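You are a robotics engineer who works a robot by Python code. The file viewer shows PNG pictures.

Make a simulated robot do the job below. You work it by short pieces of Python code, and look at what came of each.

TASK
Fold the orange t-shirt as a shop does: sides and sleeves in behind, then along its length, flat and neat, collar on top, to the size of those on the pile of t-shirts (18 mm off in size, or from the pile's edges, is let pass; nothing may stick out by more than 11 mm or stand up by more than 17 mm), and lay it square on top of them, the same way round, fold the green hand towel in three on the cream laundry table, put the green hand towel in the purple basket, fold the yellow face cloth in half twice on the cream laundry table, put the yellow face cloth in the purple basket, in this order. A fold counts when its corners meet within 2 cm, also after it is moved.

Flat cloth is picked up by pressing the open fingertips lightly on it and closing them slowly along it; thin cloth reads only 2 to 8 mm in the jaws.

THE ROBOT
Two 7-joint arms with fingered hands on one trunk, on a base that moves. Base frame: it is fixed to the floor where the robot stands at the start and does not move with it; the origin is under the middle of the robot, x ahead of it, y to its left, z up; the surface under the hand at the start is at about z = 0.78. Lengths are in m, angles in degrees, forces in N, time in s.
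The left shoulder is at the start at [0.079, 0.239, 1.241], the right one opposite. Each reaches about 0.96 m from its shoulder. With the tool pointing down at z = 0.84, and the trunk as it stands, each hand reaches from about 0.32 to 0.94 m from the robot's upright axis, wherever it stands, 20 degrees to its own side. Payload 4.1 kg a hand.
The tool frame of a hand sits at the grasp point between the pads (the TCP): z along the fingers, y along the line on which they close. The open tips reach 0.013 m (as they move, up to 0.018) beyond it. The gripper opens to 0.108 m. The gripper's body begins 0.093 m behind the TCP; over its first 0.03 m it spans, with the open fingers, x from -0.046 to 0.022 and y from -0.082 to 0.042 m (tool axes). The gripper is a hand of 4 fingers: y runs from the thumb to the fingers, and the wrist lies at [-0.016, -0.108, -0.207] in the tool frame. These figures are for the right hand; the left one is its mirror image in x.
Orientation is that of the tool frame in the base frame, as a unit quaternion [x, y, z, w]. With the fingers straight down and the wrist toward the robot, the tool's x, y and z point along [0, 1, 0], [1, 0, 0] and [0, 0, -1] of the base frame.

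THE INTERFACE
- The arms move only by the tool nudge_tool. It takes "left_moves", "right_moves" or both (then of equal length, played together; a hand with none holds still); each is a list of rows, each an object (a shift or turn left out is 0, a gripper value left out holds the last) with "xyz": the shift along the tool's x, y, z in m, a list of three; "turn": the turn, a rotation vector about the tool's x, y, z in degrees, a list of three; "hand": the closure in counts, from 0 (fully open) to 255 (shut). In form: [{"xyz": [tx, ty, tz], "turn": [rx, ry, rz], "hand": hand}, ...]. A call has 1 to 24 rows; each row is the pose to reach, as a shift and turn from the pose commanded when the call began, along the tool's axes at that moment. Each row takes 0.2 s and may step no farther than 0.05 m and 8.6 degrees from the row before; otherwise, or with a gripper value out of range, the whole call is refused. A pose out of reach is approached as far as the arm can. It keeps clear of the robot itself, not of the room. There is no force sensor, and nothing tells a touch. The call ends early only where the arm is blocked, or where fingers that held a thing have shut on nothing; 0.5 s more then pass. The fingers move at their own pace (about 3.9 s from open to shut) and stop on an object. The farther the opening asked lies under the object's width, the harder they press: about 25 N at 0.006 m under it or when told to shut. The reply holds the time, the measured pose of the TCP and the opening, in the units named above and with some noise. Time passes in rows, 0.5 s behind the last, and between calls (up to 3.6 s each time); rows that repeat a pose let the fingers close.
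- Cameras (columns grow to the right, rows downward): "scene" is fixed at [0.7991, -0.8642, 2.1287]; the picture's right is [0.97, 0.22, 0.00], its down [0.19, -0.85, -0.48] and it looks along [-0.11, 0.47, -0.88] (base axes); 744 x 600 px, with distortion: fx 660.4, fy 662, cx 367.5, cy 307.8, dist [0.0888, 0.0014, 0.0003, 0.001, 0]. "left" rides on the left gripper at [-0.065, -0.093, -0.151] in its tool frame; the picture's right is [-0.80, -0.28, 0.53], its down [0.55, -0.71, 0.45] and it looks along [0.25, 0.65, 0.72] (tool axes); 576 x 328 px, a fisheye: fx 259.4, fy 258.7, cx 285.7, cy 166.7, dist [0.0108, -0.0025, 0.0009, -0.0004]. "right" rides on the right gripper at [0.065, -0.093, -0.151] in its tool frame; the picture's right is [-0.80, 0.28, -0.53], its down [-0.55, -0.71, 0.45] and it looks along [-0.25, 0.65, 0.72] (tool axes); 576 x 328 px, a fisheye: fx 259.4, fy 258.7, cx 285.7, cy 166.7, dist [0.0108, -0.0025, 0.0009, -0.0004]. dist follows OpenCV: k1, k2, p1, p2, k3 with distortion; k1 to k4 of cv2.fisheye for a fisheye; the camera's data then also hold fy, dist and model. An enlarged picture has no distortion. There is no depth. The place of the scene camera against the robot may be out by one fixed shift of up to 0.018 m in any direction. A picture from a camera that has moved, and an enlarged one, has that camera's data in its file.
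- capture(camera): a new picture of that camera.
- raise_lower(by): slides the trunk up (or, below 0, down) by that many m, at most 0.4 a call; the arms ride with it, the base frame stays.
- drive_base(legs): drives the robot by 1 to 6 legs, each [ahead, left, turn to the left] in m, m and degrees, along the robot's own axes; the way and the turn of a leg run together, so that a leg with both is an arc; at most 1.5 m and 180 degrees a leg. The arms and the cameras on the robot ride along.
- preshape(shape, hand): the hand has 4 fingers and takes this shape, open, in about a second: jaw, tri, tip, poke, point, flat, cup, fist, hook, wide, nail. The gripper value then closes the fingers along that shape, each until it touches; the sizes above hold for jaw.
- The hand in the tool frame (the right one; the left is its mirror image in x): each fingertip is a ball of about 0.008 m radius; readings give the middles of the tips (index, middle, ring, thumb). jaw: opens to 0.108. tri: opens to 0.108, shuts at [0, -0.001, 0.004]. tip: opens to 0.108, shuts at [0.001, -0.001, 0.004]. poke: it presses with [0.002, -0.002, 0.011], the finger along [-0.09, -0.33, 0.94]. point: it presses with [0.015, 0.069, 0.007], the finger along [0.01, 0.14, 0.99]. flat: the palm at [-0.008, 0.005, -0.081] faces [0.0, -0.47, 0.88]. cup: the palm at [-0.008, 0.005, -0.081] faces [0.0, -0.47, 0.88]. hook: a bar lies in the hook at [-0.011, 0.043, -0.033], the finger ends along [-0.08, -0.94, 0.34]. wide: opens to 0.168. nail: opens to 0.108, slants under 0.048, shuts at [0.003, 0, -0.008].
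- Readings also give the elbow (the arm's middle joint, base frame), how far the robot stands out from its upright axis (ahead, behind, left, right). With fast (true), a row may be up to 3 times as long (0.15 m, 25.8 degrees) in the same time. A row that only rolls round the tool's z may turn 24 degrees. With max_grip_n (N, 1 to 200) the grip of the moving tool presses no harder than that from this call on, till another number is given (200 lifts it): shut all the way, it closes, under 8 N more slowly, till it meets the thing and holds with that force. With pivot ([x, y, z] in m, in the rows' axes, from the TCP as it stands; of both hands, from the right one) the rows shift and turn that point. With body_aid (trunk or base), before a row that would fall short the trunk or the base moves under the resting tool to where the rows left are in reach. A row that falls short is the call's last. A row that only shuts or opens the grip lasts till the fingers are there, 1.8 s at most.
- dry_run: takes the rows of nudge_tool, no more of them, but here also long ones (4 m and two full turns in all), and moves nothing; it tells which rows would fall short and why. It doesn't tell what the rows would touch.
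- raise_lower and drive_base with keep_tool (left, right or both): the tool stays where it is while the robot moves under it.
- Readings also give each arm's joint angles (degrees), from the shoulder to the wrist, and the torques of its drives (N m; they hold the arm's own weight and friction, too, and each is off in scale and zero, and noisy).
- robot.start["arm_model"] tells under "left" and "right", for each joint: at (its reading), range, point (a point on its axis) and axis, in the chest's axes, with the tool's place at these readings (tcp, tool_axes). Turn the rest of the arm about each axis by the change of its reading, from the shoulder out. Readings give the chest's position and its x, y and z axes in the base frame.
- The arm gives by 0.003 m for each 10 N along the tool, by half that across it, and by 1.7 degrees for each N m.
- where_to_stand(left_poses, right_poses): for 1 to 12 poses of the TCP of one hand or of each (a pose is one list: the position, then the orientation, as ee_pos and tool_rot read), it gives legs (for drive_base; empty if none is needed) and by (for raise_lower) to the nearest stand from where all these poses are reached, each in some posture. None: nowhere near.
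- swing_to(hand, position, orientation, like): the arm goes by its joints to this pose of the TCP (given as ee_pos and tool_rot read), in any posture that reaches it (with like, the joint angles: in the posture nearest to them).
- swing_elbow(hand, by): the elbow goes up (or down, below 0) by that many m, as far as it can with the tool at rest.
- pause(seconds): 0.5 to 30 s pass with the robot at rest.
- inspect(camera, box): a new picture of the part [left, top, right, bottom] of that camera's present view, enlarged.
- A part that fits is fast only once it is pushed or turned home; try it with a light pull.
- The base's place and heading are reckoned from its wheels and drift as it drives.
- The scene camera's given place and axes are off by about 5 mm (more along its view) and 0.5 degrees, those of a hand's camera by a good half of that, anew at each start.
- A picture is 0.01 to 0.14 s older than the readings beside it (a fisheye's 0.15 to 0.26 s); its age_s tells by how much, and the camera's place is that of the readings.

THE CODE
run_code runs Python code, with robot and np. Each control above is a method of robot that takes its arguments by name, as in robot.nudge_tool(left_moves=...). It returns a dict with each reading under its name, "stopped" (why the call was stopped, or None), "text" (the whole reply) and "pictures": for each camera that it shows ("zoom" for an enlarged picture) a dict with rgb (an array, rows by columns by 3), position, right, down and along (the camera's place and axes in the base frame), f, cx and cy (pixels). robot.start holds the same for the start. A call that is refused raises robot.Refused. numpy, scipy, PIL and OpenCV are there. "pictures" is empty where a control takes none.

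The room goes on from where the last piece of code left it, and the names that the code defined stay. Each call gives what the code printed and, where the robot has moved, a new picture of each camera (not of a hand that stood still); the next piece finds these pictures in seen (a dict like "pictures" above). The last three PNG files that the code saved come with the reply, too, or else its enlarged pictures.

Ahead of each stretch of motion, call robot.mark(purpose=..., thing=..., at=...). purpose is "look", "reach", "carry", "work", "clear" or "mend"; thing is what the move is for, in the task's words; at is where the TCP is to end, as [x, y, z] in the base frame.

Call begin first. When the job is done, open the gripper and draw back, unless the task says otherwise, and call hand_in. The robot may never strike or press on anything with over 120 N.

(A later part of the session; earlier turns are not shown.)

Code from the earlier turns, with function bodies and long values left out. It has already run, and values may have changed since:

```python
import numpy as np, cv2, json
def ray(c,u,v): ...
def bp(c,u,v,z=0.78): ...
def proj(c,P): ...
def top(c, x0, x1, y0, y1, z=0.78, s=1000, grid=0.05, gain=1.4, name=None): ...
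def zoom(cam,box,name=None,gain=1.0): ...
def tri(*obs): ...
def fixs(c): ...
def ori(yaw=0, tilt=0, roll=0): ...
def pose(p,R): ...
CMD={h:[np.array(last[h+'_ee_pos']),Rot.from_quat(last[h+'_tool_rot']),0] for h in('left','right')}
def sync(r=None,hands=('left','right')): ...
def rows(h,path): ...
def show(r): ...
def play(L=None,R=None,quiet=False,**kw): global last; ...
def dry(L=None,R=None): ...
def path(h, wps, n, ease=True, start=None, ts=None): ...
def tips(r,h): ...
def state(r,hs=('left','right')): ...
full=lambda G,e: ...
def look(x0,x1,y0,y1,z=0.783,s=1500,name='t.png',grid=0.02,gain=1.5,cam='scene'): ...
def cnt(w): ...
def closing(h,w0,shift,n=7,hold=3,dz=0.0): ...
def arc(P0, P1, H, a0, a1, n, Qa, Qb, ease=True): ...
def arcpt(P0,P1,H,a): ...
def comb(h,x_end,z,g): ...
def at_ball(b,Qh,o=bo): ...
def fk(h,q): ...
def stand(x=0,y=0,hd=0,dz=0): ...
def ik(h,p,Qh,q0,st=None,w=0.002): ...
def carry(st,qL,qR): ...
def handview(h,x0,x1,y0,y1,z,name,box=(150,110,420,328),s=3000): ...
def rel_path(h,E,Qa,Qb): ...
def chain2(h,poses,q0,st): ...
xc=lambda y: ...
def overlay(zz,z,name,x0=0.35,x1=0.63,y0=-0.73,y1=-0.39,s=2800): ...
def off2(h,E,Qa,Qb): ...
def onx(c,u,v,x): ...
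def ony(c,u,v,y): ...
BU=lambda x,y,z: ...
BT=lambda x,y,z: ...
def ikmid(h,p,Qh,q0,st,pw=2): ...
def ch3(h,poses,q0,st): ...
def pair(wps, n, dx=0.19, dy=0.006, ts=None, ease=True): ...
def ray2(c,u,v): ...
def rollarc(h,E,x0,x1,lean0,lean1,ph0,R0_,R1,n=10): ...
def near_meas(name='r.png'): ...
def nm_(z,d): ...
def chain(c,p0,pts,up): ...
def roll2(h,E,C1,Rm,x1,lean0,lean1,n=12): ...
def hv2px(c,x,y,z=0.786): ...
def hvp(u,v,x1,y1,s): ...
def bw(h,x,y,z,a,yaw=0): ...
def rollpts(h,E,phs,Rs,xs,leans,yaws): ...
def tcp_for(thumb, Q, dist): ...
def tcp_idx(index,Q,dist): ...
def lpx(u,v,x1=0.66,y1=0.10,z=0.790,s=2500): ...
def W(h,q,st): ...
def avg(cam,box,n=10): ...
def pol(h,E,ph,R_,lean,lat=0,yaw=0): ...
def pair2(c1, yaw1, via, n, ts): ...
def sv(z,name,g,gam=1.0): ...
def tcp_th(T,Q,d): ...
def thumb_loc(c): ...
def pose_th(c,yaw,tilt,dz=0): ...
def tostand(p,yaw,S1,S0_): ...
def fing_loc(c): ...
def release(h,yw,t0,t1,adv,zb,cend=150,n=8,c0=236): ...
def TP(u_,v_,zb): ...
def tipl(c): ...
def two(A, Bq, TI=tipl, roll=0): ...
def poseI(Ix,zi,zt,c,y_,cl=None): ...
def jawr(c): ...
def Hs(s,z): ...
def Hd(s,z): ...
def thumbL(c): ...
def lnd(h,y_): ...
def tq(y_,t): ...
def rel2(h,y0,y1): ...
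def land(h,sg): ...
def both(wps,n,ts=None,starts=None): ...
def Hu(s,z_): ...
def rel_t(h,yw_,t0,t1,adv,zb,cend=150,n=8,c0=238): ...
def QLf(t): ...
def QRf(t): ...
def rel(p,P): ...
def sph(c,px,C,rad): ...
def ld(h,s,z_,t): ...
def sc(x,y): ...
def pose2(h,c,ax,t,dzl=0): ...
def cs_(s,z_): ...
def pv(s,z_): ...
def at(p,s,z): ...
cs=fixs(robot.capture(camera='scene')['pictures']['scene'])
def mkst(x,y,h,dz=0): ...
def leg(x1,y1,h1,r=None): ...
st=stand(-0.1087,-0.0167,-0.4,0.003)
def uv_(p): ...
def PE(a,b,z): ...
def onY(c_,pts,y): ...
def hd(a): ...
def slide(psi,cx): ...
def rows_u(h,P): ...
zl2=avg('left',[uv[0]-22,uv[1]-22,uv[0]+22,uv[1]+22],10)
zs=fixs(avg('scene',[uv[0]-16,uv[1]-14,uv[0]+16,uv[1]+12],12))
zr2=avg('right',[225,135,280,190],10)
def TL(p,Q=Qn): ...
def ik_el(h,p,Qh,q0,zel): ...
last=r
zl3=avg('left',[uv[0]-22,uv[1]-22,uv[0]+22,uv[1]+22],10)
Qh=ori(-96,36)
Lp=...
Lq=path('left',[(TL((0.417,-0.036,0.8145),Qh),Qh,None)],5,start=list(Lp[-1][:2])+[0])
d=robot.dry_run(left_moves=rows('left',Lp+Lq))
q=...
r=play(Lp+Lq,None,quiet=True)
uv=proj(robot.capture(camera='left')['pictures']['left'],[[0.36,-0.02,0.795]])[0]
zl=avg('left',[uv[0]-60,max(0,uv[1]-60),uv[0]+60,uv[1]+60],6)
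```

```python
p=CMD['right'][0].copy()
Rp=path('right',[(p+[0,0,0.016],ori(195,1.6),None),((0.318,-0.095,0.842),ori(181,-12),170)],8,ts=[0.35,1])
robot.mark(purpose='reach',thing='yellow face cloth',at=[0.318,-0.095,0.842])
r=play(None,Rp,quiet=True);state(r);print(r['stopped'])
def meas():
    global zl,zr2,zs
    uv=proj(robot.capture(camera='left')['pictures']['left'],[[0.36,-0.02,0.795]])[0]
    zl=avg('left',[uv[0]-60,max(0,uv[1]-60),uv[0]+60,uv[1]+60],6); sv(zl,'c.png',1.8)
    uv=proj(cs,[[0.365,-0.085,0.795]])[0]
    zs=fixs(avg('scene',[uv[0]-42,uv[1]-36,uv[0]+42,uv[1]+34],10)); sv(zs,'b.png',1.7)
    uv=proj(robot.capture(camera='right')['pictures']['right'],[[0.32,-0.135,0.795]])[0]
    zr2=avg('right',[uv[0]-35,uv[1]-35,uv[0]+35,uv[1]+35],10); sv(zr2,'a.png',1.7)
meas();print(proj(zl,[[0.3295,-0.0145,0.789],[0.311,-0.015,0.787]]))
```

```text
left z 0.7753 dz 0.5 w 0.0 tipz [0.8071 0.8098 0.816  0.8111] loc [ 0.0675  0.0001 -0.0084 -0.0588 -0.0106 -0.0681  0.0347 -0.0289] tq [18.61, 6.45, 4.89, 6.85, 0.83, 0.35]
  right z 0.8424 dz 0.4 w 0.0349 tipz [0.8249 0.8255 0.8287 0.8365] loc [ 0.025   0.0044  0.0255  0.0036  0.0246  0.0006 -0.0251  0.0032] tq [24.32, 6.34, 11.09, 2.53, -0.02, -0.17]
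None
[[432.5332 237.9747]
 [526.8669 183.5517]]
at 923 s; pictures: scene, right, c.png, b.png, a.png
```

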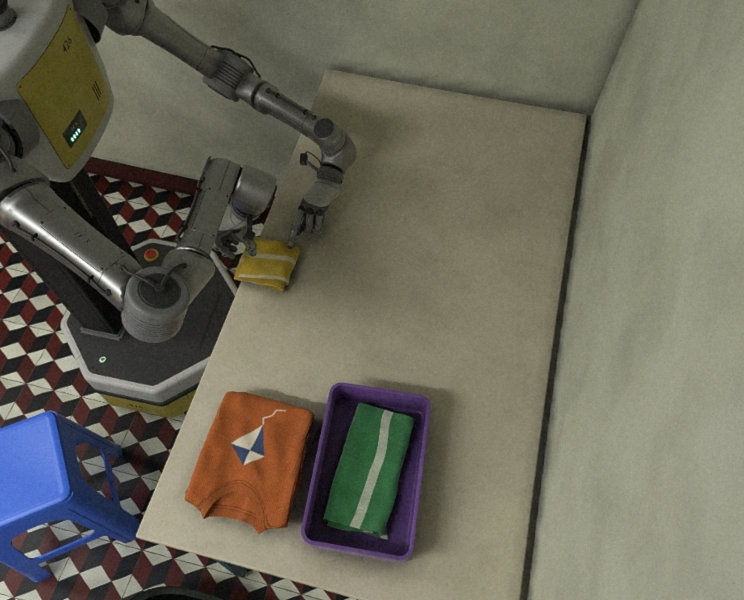

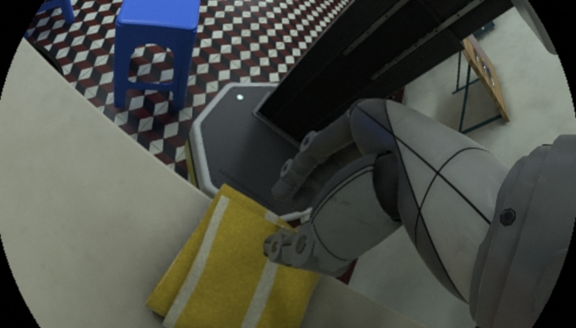

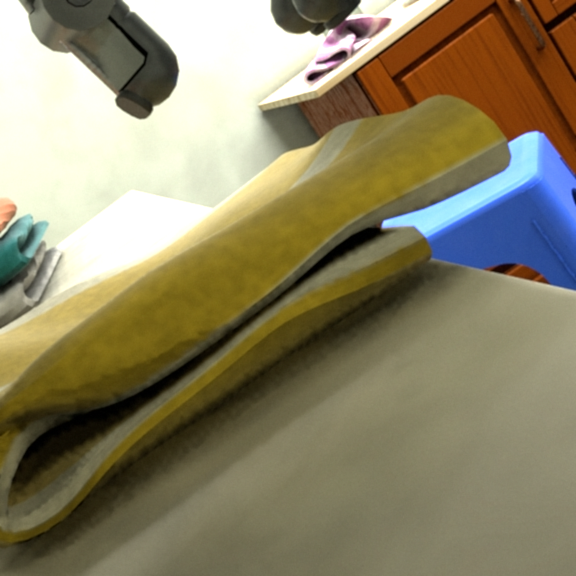

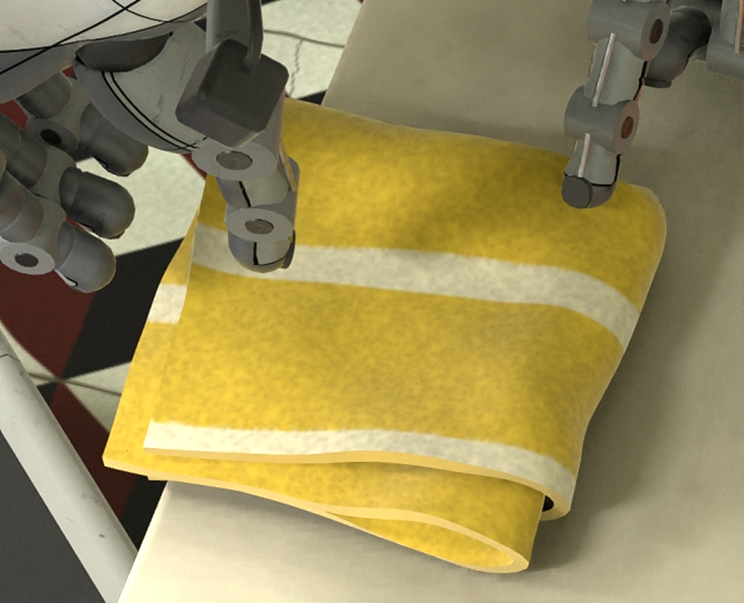

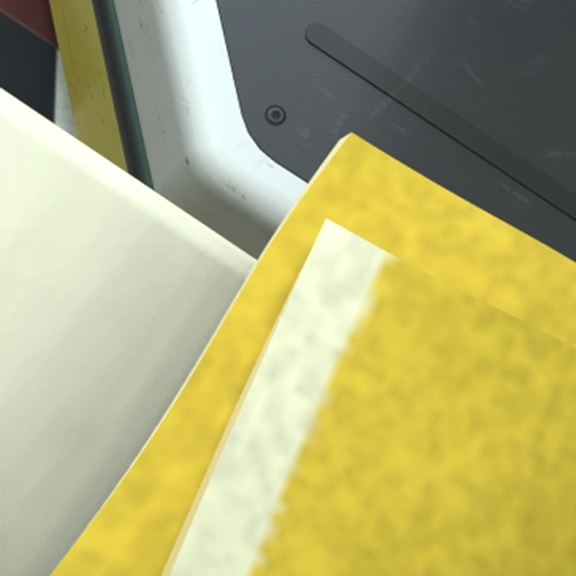

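```python
print('before',onY(zl,[(429,247),(506,146)],-0.015).round(4).tolist())
print('b2',tri((zr2,326,219),(zs,143,447)),'t2',tri((zr2,352,132),(zs,104,456)),'low',bp(zs,149,478,0.781))
Lq=path('left',[(TL((0.425,-0.037,0.8115),Qh),Qh,None)],4)
robot.mark(purpose='mend',thing='yellow face cloth',at=[float(a) for a in Lq[-1][0]])
r=play(Lq,None,quiet=True);print(tips(r,'left')[0])
meas();print(proj(zl,[[0.3305,-0.015,0.7875],[0.3145,-0.015,0.795]]))
```

```text
before [[0.3307, -0.015, 0.7879], [0.3107, -0.015, 0.7948]]
b2 (array([ 0.3127, -0.1355,  0.7884]), array([0.0013, 0.0013])) t2 (array([ 0.3011, -0.1381,  0.7841]), array([0.0018, 0.0018])) low [ 0.3162 -0.1407  0.781 ]
[ 0.423  -0.0373  0.8119]
[[422.5674 254.7312]
 [477.9552 165.6282]]
at 925 s; pictures: scene, left, c.png, b.png, a.png
```

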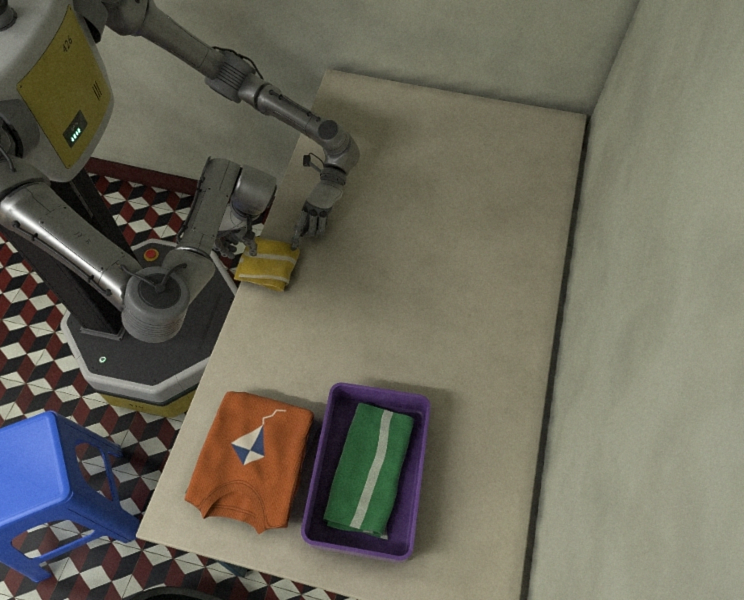

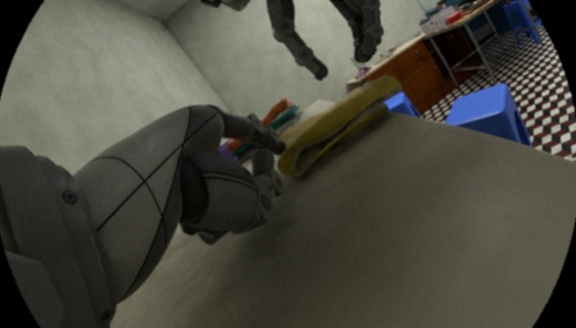

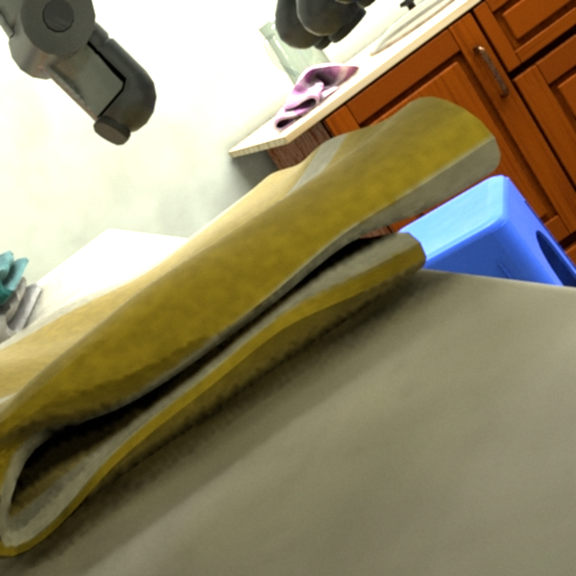

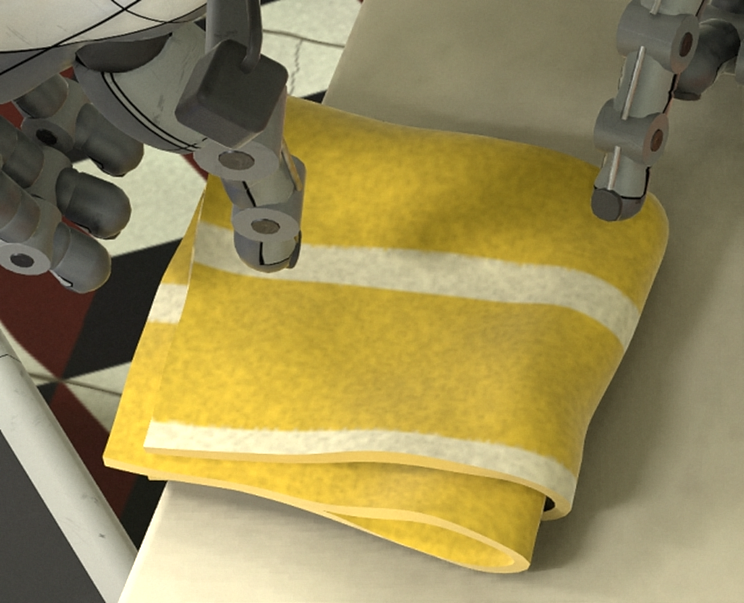

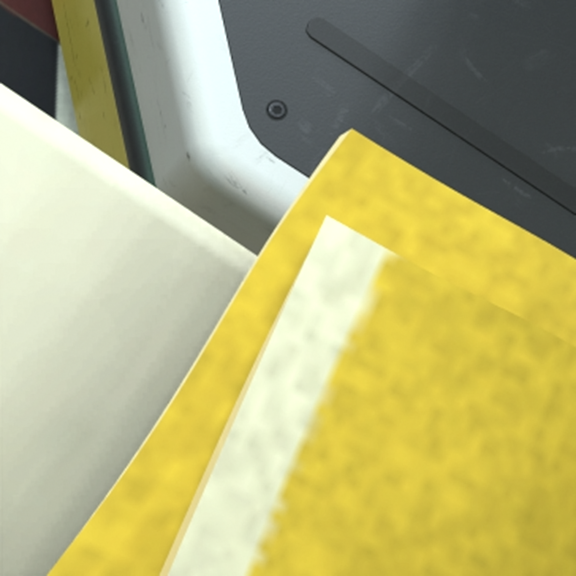

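```python
zr=avg('right',[200,170,320,290],6); sv(zr,'a.png',1.6)
def TF(f,Q,c_): return np.array(f)-Q.apply(fing_loc(c_))
yF=-0.088
Q40=ori(178,-38);Q55=ori(178,-55)
RA=path('right',[(TF((0.283,yF,0.795),Q40,150),Q40,150),(TF((0.296,yF,0.769),Q55,150),Q55,150),(TF((0.309,yF,0.771),Q55,150),Q55,150)],11,ts=[0.48,0.82,1])
LA=path('left',[(TL((0.422,-0.03,0.835),Qh),Qh,None),(TL((0.40,0.035,0.83),Qh),Qh,None)],11,ts=[0.3,1])
d=robot.dry_run(left_moves=rows('left',LA),right_moves=rows('right',RA+[]));print(d['text'])
print(proj(zr,[[0.306,-0.09,0.788],[0.316,-0.08,0.80]]))
```

```text
every row is in reach
left fingertips at the last pose, as now bent (base frame): [[0.398, 0.034, 0.831], [0.433, 0.126, 0.833], [0.451, 0.133, 0.839], [0.407, 0.077, 0.835]]
right fingertips at the last pose, as now bent (base frame): [[0.31, -0.096, 0.774], [0.311, -0.078, 0.774], [0.309, -0.06, 0.776], [0.34, -0.087, 0.818]]
[[327.8511 201.3304]
 [369.3447 261.6221]]
at 925 s; pictures: scene, a.png
```

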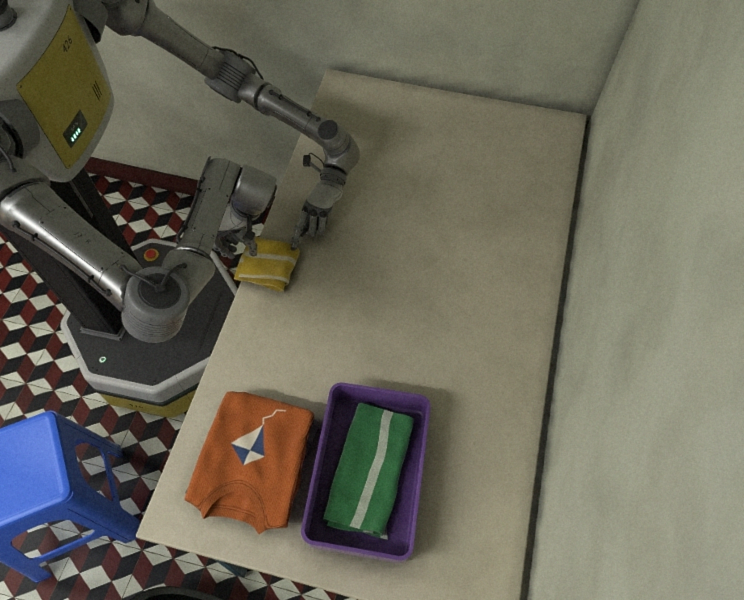

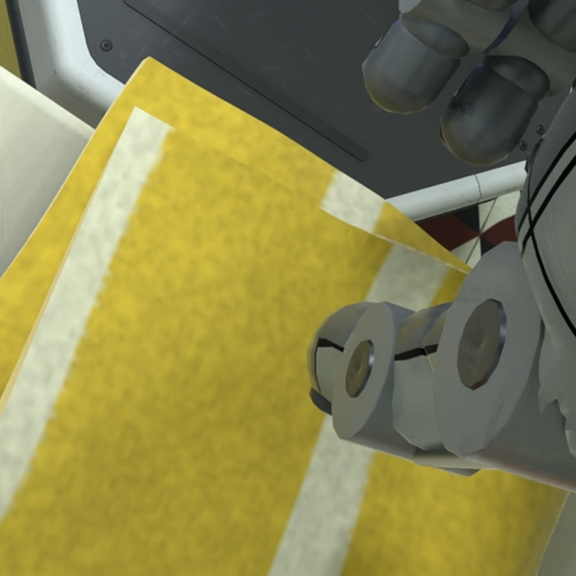

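```python
print('t2',tri((zr,337,172),(zs,146,322)),tri((zr,385,198),(zs,160,284)))
print('b2',tri((zr,394,244),(zs,194,258)),tri((zr,450,268),(zs,196,226)))
print('corner t2',tri((zr,149,57),(zs,104,456)),'b2',tri((zr,136,107),(zs,143,447)))
print('table edge',bp(zr,0,68,0.7805),bp(zr,93,128,0.7805),bp(zs,165,483,0.7805),bp(zs,322,102,0.7805))
```

```text
t2 (array([ 0.2942, -0.0858,  0.7702]), array([0.0012, 0.0012])) (array([ 0.2929, -0.0715,  0.7683]), array([0.0016, 0.0016]))
b2 (array([ 0.3055, -0.0699,  0.7829]), array([0.001, 0.001])) (array([ 0.2919, -0.0405,  0.7514]), array([0.0004, 0.0004]))
corner t2 (array([ 0.3014, -0.1386,  0.7851]), array([0.0019, 0.0019])) b2 (array([ 0.3126, -0.1355,  0.7885]), array([0.0015, 0.0015]))
table edge [ 0.3166 -0.162   0.7805] [ 0.3171 -0.14    0.7805] [ 0.3208 -0.141   0.7805] [ 0.3249 -0.0094  0.7805]
at 925 s; pictures: none, as the robot has not moved
```

```python
for z_ in(0.785,0.790,0.795): print(z_,'t2',bp(zr,337,172,z_).round(4),bp(zr,385,198,z_).round(4),'corner',bp(zr,149,57,z_).round(4))
for z_ in(0.795,0.80,0.805): print(z_,'b2',bp(zr,394,244,z_).round(4),bp(zr,450,268,z_).round(4),'corner',bp(zr,136,107,z_-0.005).round(4))
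print(np.array(zr['position']))
```

```text
0.785 t2 [ 0.2982 -0.0902  0.785 ] [ 0.2972 -0.0774  0.785 ] corner [ 0.2994 -0.1386  0.785 ]
0.79 t2 [ 0.3    -0.0918  0.79  ] [ 0.2991 -0.0792  0.79  ] corner [ 0.3011 -0.139   0.79  ]
0.795 t2 [ 0.3018 -0.0933  0.795 ] [ 0.3009 -0.081   0.795 ] corner [ 0.3029 -0.1395  0.795 ]
0.795 b2 [ 0.3084 -0.0747  0.795 ] [ 0.3062 -0.0606  0.795 ] corner [ 0.3115 -0.1358  0.79  ]
0.8 b2 [ 0.3101 -0.0767  0.8   ] [ 0.3079 -0.0629  0.8   ] corner [ 0.313  -0.1364  0.795 ]
0.805 b2 [ 0.3117 -0.0787  0.805 ] [ 0.3096 -0.0652  0.805 ] corner [ 0.3145 -0.1369  0.8   ]
[ 0.3789 -0.159   1.0092]
at 925 s; pictures: none, as the robot has not moved
```

```python
RA=path('right',[(TF((0.278,yF,0.795),Q40,150),Q40,150),(TF((0.290,yF,0.769),Q55,150),Q55,150),(TF((0.3045,yF,0.769),Q55,150),Q55,150)],11,ts=[0.48,0.82,1])
RB=path('right',[(TF((0.305,yF,0.788),Q55,165),Q55,170),(TF((0.310,yF,0.801),Q55,180),Q55,185),(TF((0.317,yF,0.804),Q55,190),Q55,190)],7,start=list(RA[-1]),ts=[0.45,0.78,1])
LA=path('left',[(TL((0.422,-0.03,0.835),Qh),Qh,None),(TL((0.40,0.035,0.83),Qh),Qh,None)],8,ts=[0.3,1]);LA+=[LA[-1]]*10
robot.mark(purpose='mend',thing='yellow face cloth',at=[float(a) for a in RB[-1][0]])
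r=play(LA,RA+RB,quiet=True);state(r,('right',));print(r['stopped'],tips(r,'right'),r['right_joint angles'])
def meas():
    global zl,zr2,zs
    uv=proj(robot.capture(camera='left')['pictures']['left'],[[0.345,-0.04,0.80]])[0]
    zl=avg('left',[uv[0]-55,max(0,uv[1]-55),uv[0]+55,uv[1]+55],6); sv(zl,'c.png',1.8)
    uv=proj(cs,[[0.36,-0.085,0.795]])[0]
    zs=fixs(avg('scene',[uv[0]-42,uv[1]-36,uv[0]+42,uv[1]+34],8)); sv(zs,'b.png',1.7)
    uv=proj(robot.capture(camera='right')['pictures']['right'],[[0.335,-0.125,0.795]])[0]
    zr2=avg('right',[uv[0]-60,uv[1]-60,uv[0]+60,uv[1]+60],8); sv(zr2,'a.png',1.7)
meas()
```

```text
right z 0.8244 dz 0.5 w 0.0269 tipz [0.7966 0.7962 0.7976 0.8328] loc [ 0.0208  0.0047  0.0216  0.0043  0.0222  0.0011 -0.0219  0.0027] tq [20.54, 4.43, 8.97, 4.99, -0.53, -0.34]
None [[ 0.3172 -0.0955  0.8046]
 [ 0.3171 -0.0774  0.8042]
 [ 0.3147 -0.0596  0.8056]
 [ 0.3403 -0.0879  0.8408]] [58.3, 34.3, -101.4, 134.7, 30.1, -91.2, -59.2]
at 929 s; pictures: scene, right, left, c.png, b.png, a.png
```

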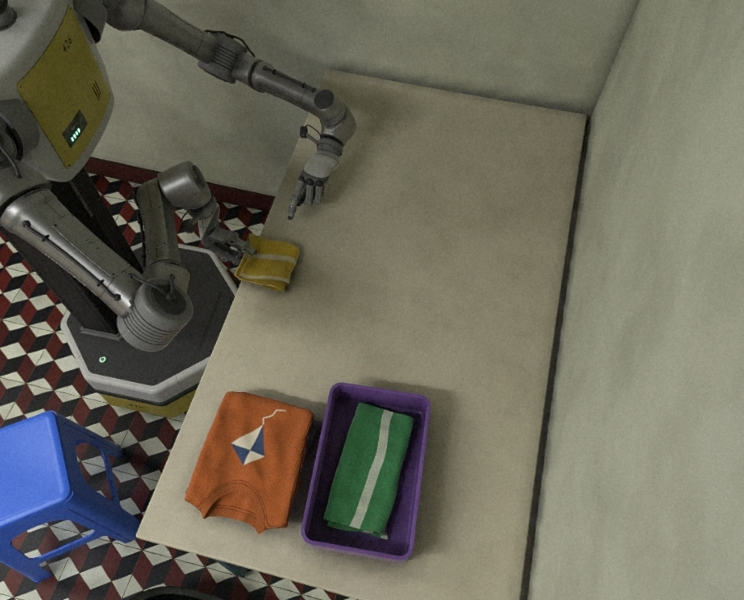

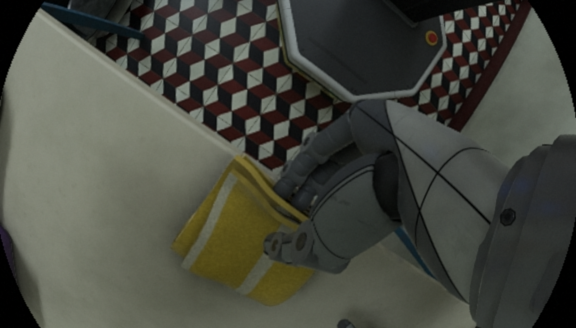

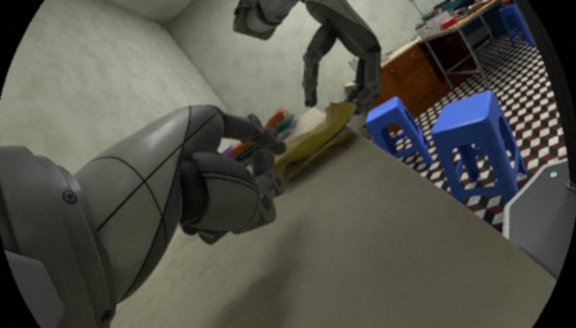

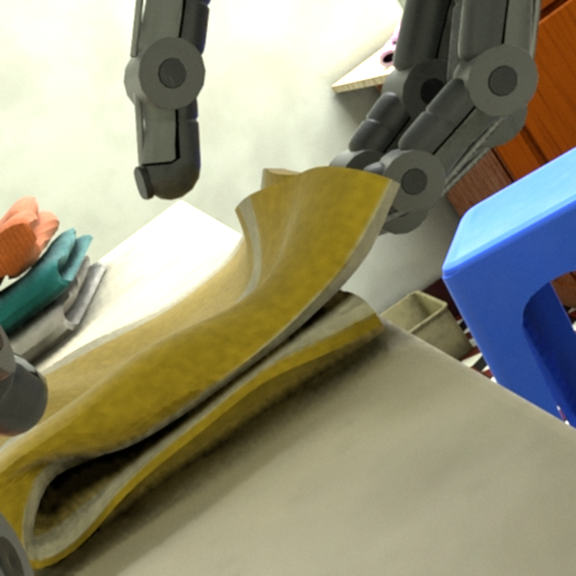

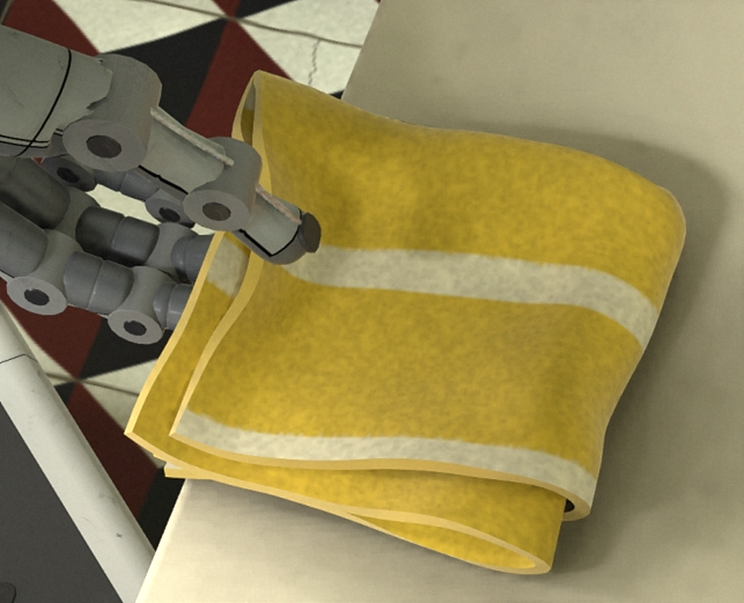

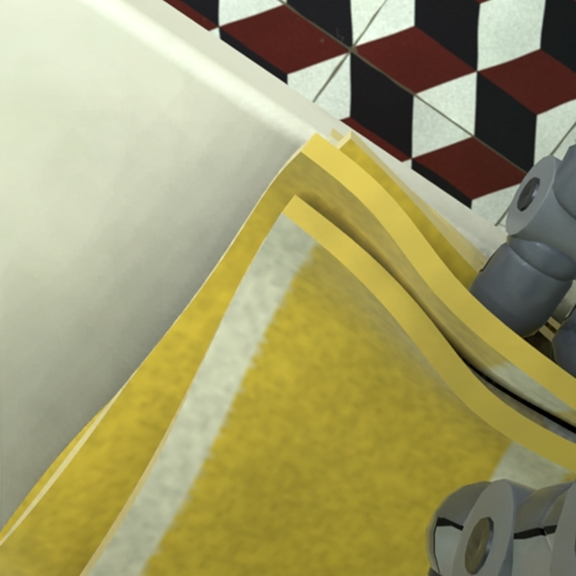

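```python
cs_=[196,204,214,226,240,255,255,255]
fx=[0.320,0.323,0.3255,0.327,0.327,0.327,0.327,0.327];fz=[0.803,0.802,0.801,0.8005,0.8005,0.8005,0.8005,0.8005]
cl_=[192,198,206,216,228,242,252,255]
RC=[(TF((x_,yF,z_),Q55,l_),Q55,c_) for x_,z_,c_,l_ in zip(fx,fz,cs_,cl_)]
r=play(None,RC,quiet=True,max_grip_n=14);state(r,('right',));print(r['stopped'],tips(r,'right'),CMD['right'][0])
meas()
```

```text
right z 0.8097 dz 0.4 w 0.0 tipz [0.7945 0.7942 0.801  0.8105] loc [ 0.0053  0.0049  0.0049  0.0061  0.0002  0.001  -0.0138  0.0044] tq [20.7, 4.69, 8.84, 4.84, -0.57, -0.45]
None [[ 0.3284 -0.0971  0.8025]
 [ 0.3303 -0.0778  0.8022]
 [ 0.3295 -0.0592  0.809 ]
 [ 0.3393 -0.0876  0.8185]] [ 0.3283 -0.088   0.8093]
at 932 s; pictures: scene, right, c.png, b.png, a.png
```

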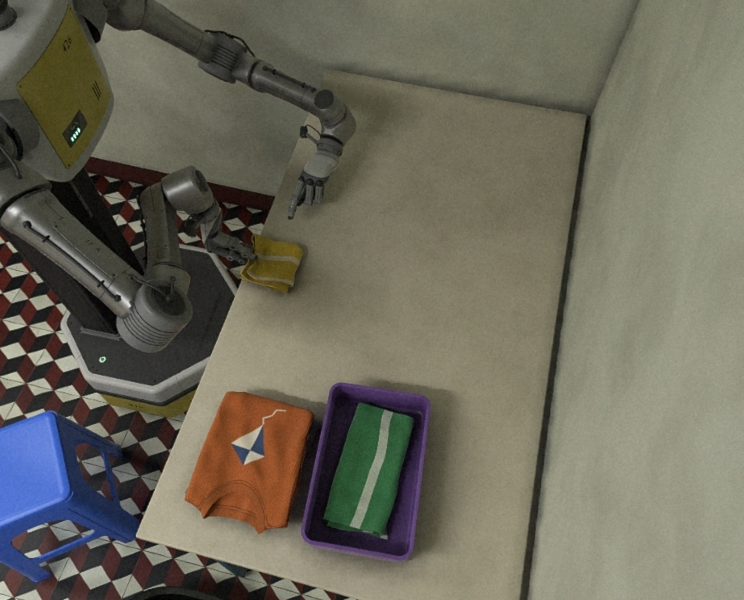

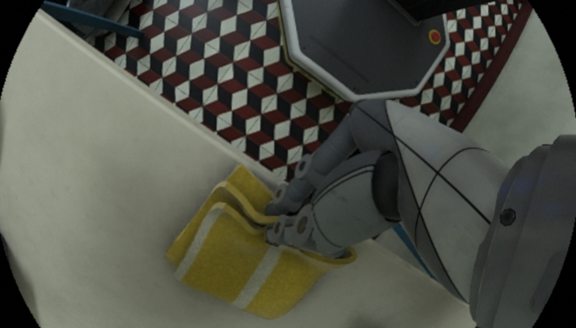

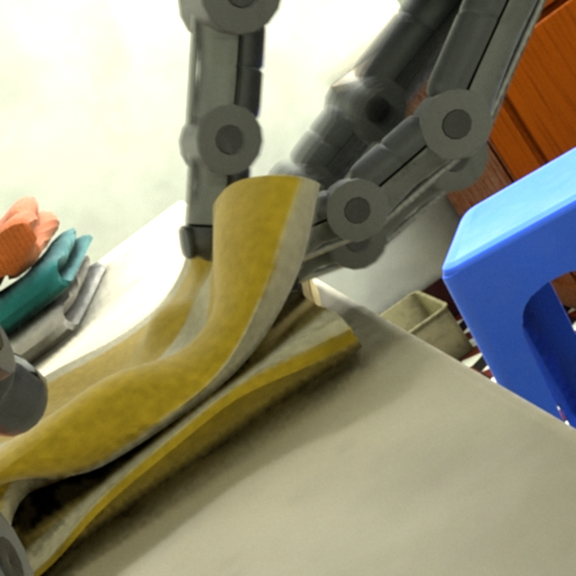

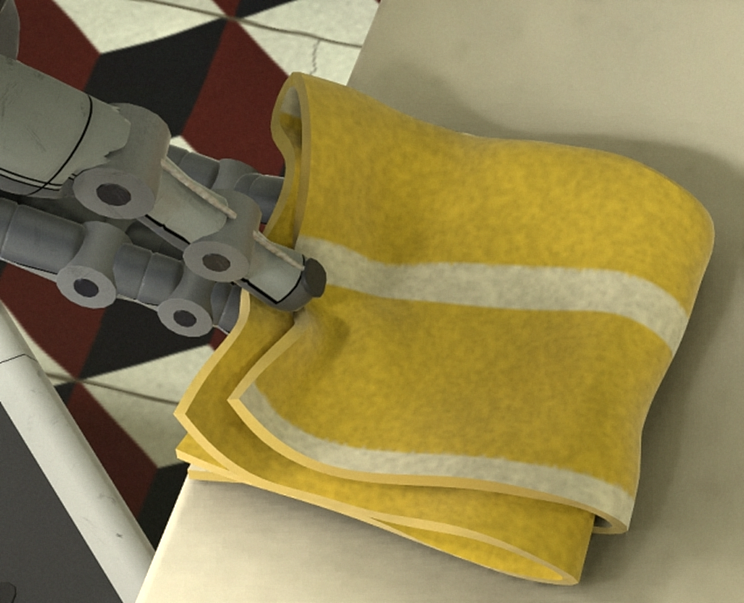

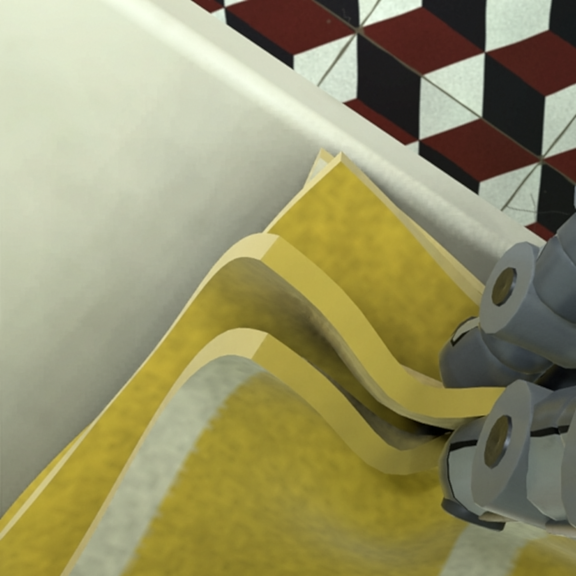

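```python
lowend=onY(zl,[(359,340)],-0.016)[0];print(lowend)
Qk=ori(-96,18);px=lowend[0]+0.011
Rp=path('right',[((0.335,yF,0.83),ori(178,-50),None),((0.347,yF,0.848),ori(178,-42),None)],6,ts=[0.5,1]);Rp+=[Rp[-1]]*5
Lp=path('left',[(TL((px+0.008,0.008,0.816),Qk),Qk,None),(TL((px+0.002,-0.024,0.805),Qk),Qk,None),(TL((px+0.002,-0.027,0.7925),Qk),Qk,None)],11,ts=[0.5,0.78,1])
d=robot.dry_run(left_moves=rows('left',Lp),right_moves=rows('right',Rp));print(d['text'])
if 'every row' in d['text']:
    robot.mark(purpose='mend',thing='yellow face cloth',at=[0.347,yF,0.848])
    r=play(Lp,Rp,quiet=True);state(r);print(r['stopped'],tips(r,'left')[0],r['left_elbow'])
    meas()
```

```text
[ 0.3354 -0.016   0.787 ]
every row is in reach
left fingertips at the last pose, as now bent (base frame): [[0.346, -0.028, 0.793], [0.381, 0.059, 0.825], [0.398, 0.063, 0.833], [0.355, 0.012, 0.81]]
right fingertips at the last pose, as now bent (base frame): [[0.347, -0.096, 0.843], [0.346, -0.078, 0.84], [0.348, -0.06, 0.848], [0.359, -0.088, 0.853]]
  left z 0.7725 dz 0.9 w 0.0 tipz [0.7854 0.8177 0.8258 0.8028] loc [ 0.0675  0.0001 -0.0084 -0.0588 -0.0106 -0.0681  0.0347 -0.0289] tq [14.36, 6.68, 5.33, 6.06, 0.17, 0.57]
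  right z 0.8484 dz 0.4 w 0.0 tipz [0.8348 0.832  0.8394 0.8446] loc [ 0.0028  0.0051  0.0059  0.0059  0.0002  0.001  -0.0123  0.0054] tq [22.44, 5.01, 10.27, 3.29, -0.45, -0.29]
None [ 0.3465 -0.0272  0.7934] [0.12, 0.4, 0.938]
at 935 s; pictures: scene, right, left, c.png, b.png, a.png
```

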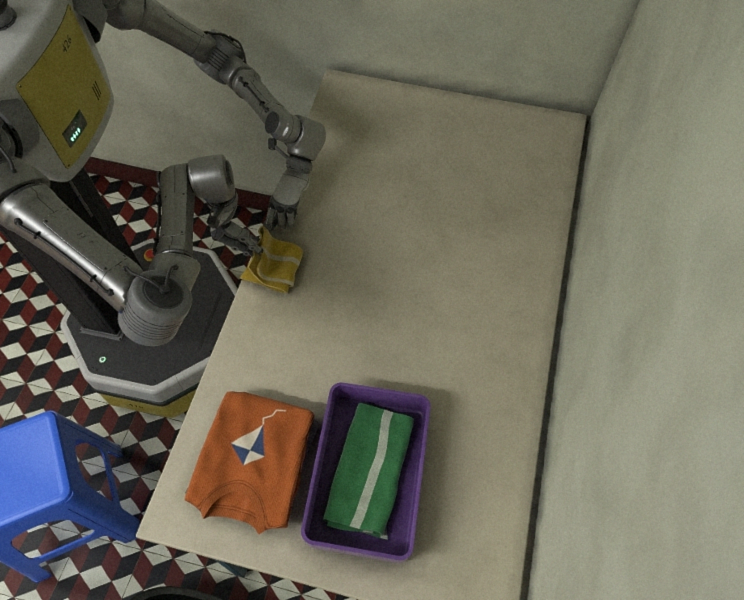

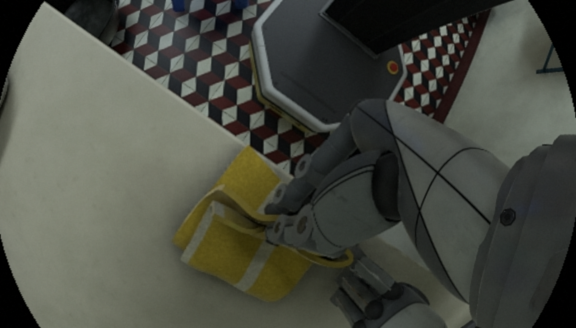

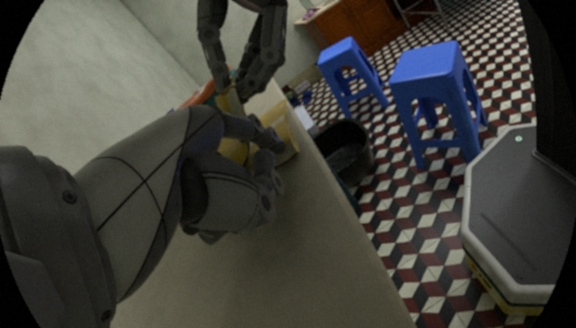

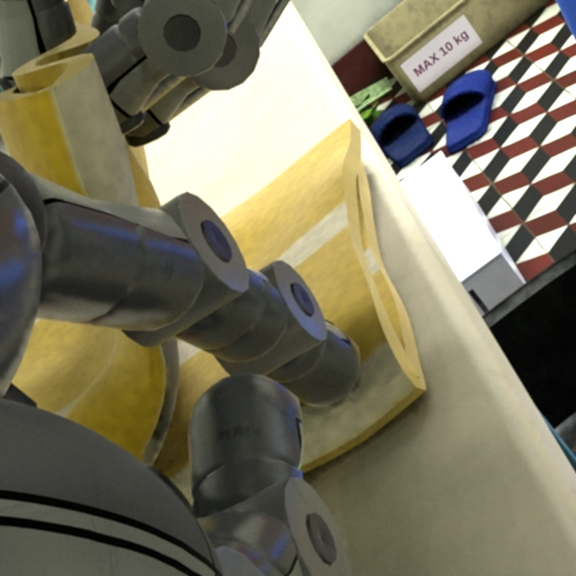

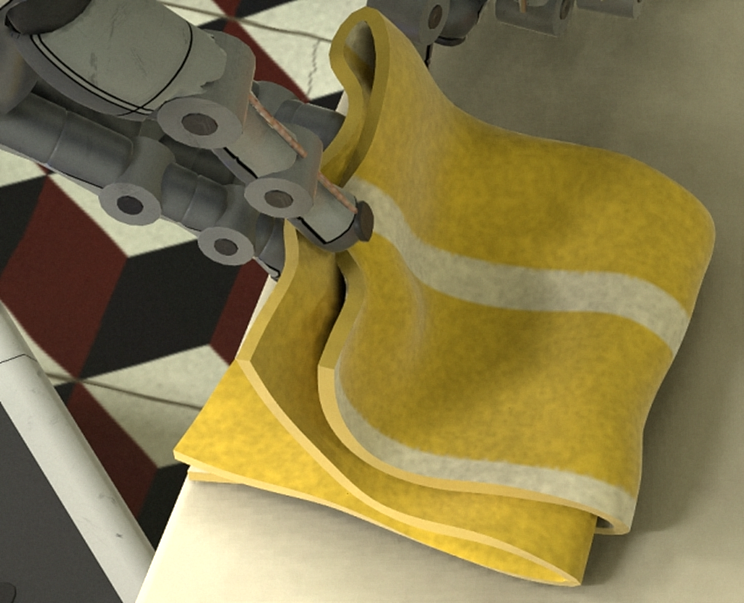

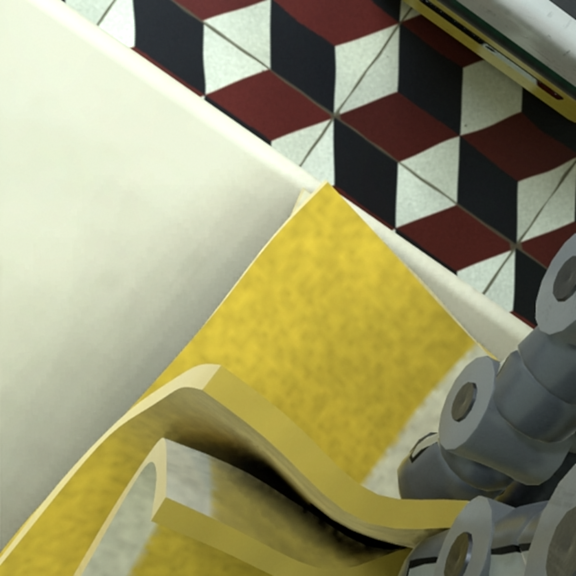

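```python
Rp=path('right',[((0.335,yF,0.828),ori(178,-53),None),((0.332,yF,0.811),ori(178,-60),None),((0.343,yF,0.808),ori(178,-60),None)],10,ts=[0.33,0.62,1])
robot.mark(purpose='mend',thing='yellow face cloth',at=[0.343,yF,0.808])
r=play(None,Rp,quiet=True);state(r);print(r['stopped'],tips(r,'right'))
meas()
```

```text
left z 0.7722 dz 0.6 w 0.1037 tipz [0.7851 0.8174 0.8255 0.8025] loc [ 0.0675  0.0001 -0.0084 -0.0588 -0.0106 -0.0681  0.0347 -0.0289] tq [14.47, 7.05, 5.3, 5.56, 0.07, 0.44]
  right z 0.8084 dz 0.4 w 0.0 tipz [0.7954 0.7923 0.7997 0.8083] loc [ 0.0028  0.0051  0.0059  0.0059  0.0002  0.001  -0.0123  0.0054] tq [20.76, 3.65, 9.08, 4.93, -0.62, -0.56]
None [[ 0.3451 -0.0953  0.8034]
 [ 0.3449 -0.077   0.8003]
 [ 0.3442 -0.0595  0.8077]
 [ 0.3532 -0.0883  0.8163]]
at 937 s; pictures: scene, right, left, c.png, b.png, a.png
```

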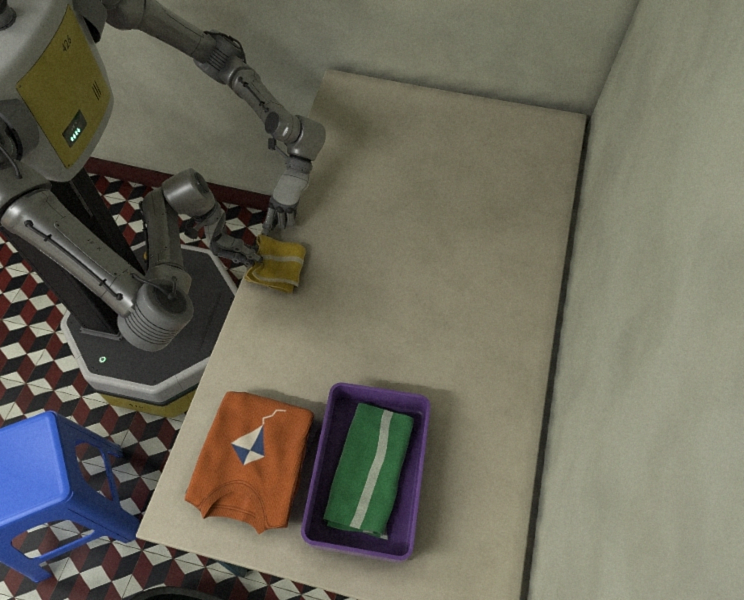

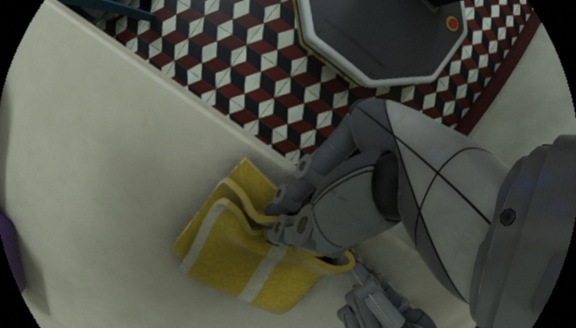

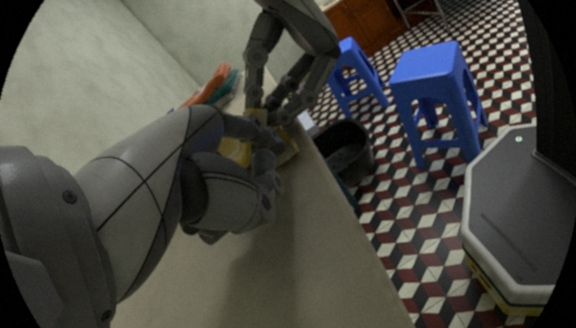

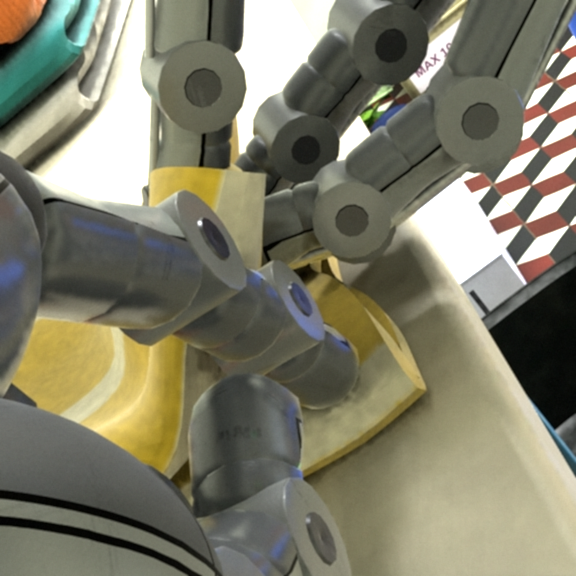

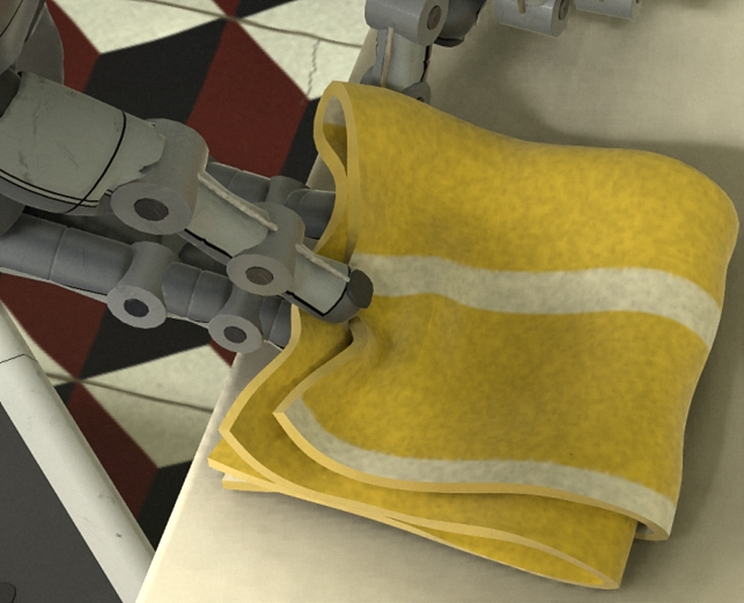

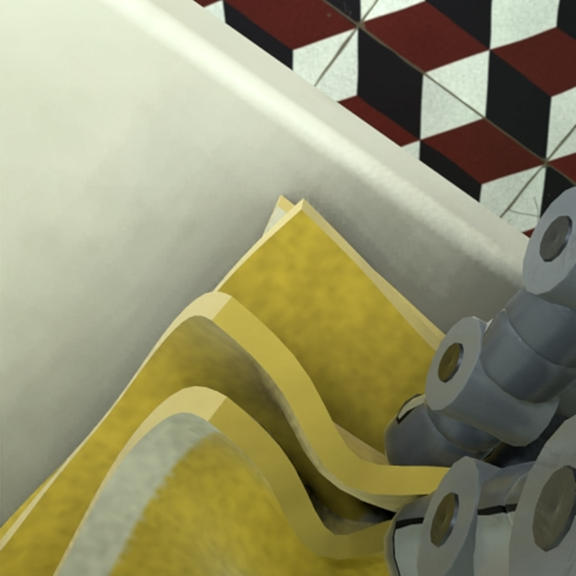

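```python
Q60=ori(178,-58)
b0=CMD['right'][0]+CMD['right'][1].apply([0,0.004,0.005]);out=[];n=8
for i in range(1,n+1):
    cc=250-85*min(1,i/6.5);cl=250-85*min(1,max(0,(i-0.7)/6.5))
    b=b0+np.array([-0.042,0.001,0.001])*max(0,(i-1)/(n-1))
    fl=fing_loc(cl).copy();fl[1]-=0.004*max(0,1-i/2)
    out.append((b-Q60.apply(fl),Q60,cc))
holdL=[(CMD['left'][0].copy(),CMD['left'][1],None)]*n
pt=np.array([px+0.002,-0.027,0.7925])
Lp=path('left',[(TL(pt+[-0.002,0.002,0.005],Qk),Qk,None),(TL(pt+[-0.006,0.03,0.008],Qk),Qk,None),(TL((0.40,0.05,0.832),Qh),Qh,None)],10,ts=[0.18,0.5,1])
robot.mark(purpose='clear',thing='yellow face cloth',at=[float(a) for a in out[-1][0]])
r=play(holdL+Lp,out+[out[-1]]*10,quiet=True);state(r);print(r['stopped'],tips(r,'right'))
meas()
```

```text
left z 0.793 dz 0.7 w 0.0 tipz [0.8243 0.8276 0.8338 0.8288] loc [ 0.067   0.0002 -0.0084 -0.0588 -0.0106 -0.0681  0.0347 -0.0289] tq [17.61, 8.97, 6.03, 5.82, 0.92, 0.27]
  right z 0.8282 dz 0.4 w 0.039 tipz [0.795  0.7957 0.7955 0.8411] loc [ 0.0275  0.0036  0.0266  0.0037  0.0285  0.001  -0.027   0.0036] tq [19.2, 3.55, 8.26, 5.08, -0.62, -0.52]
None [[ 0.3018 -0.0965  0.803 ]
 [ 0.303  -0.0775  0.8037]
 [ 0.3004 -0.0587  0.8035]
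 [ 0.3312 -0.085   0.8491]]
at 941 s; pictures: scene, right, left, c.png, b.png, a.png
```

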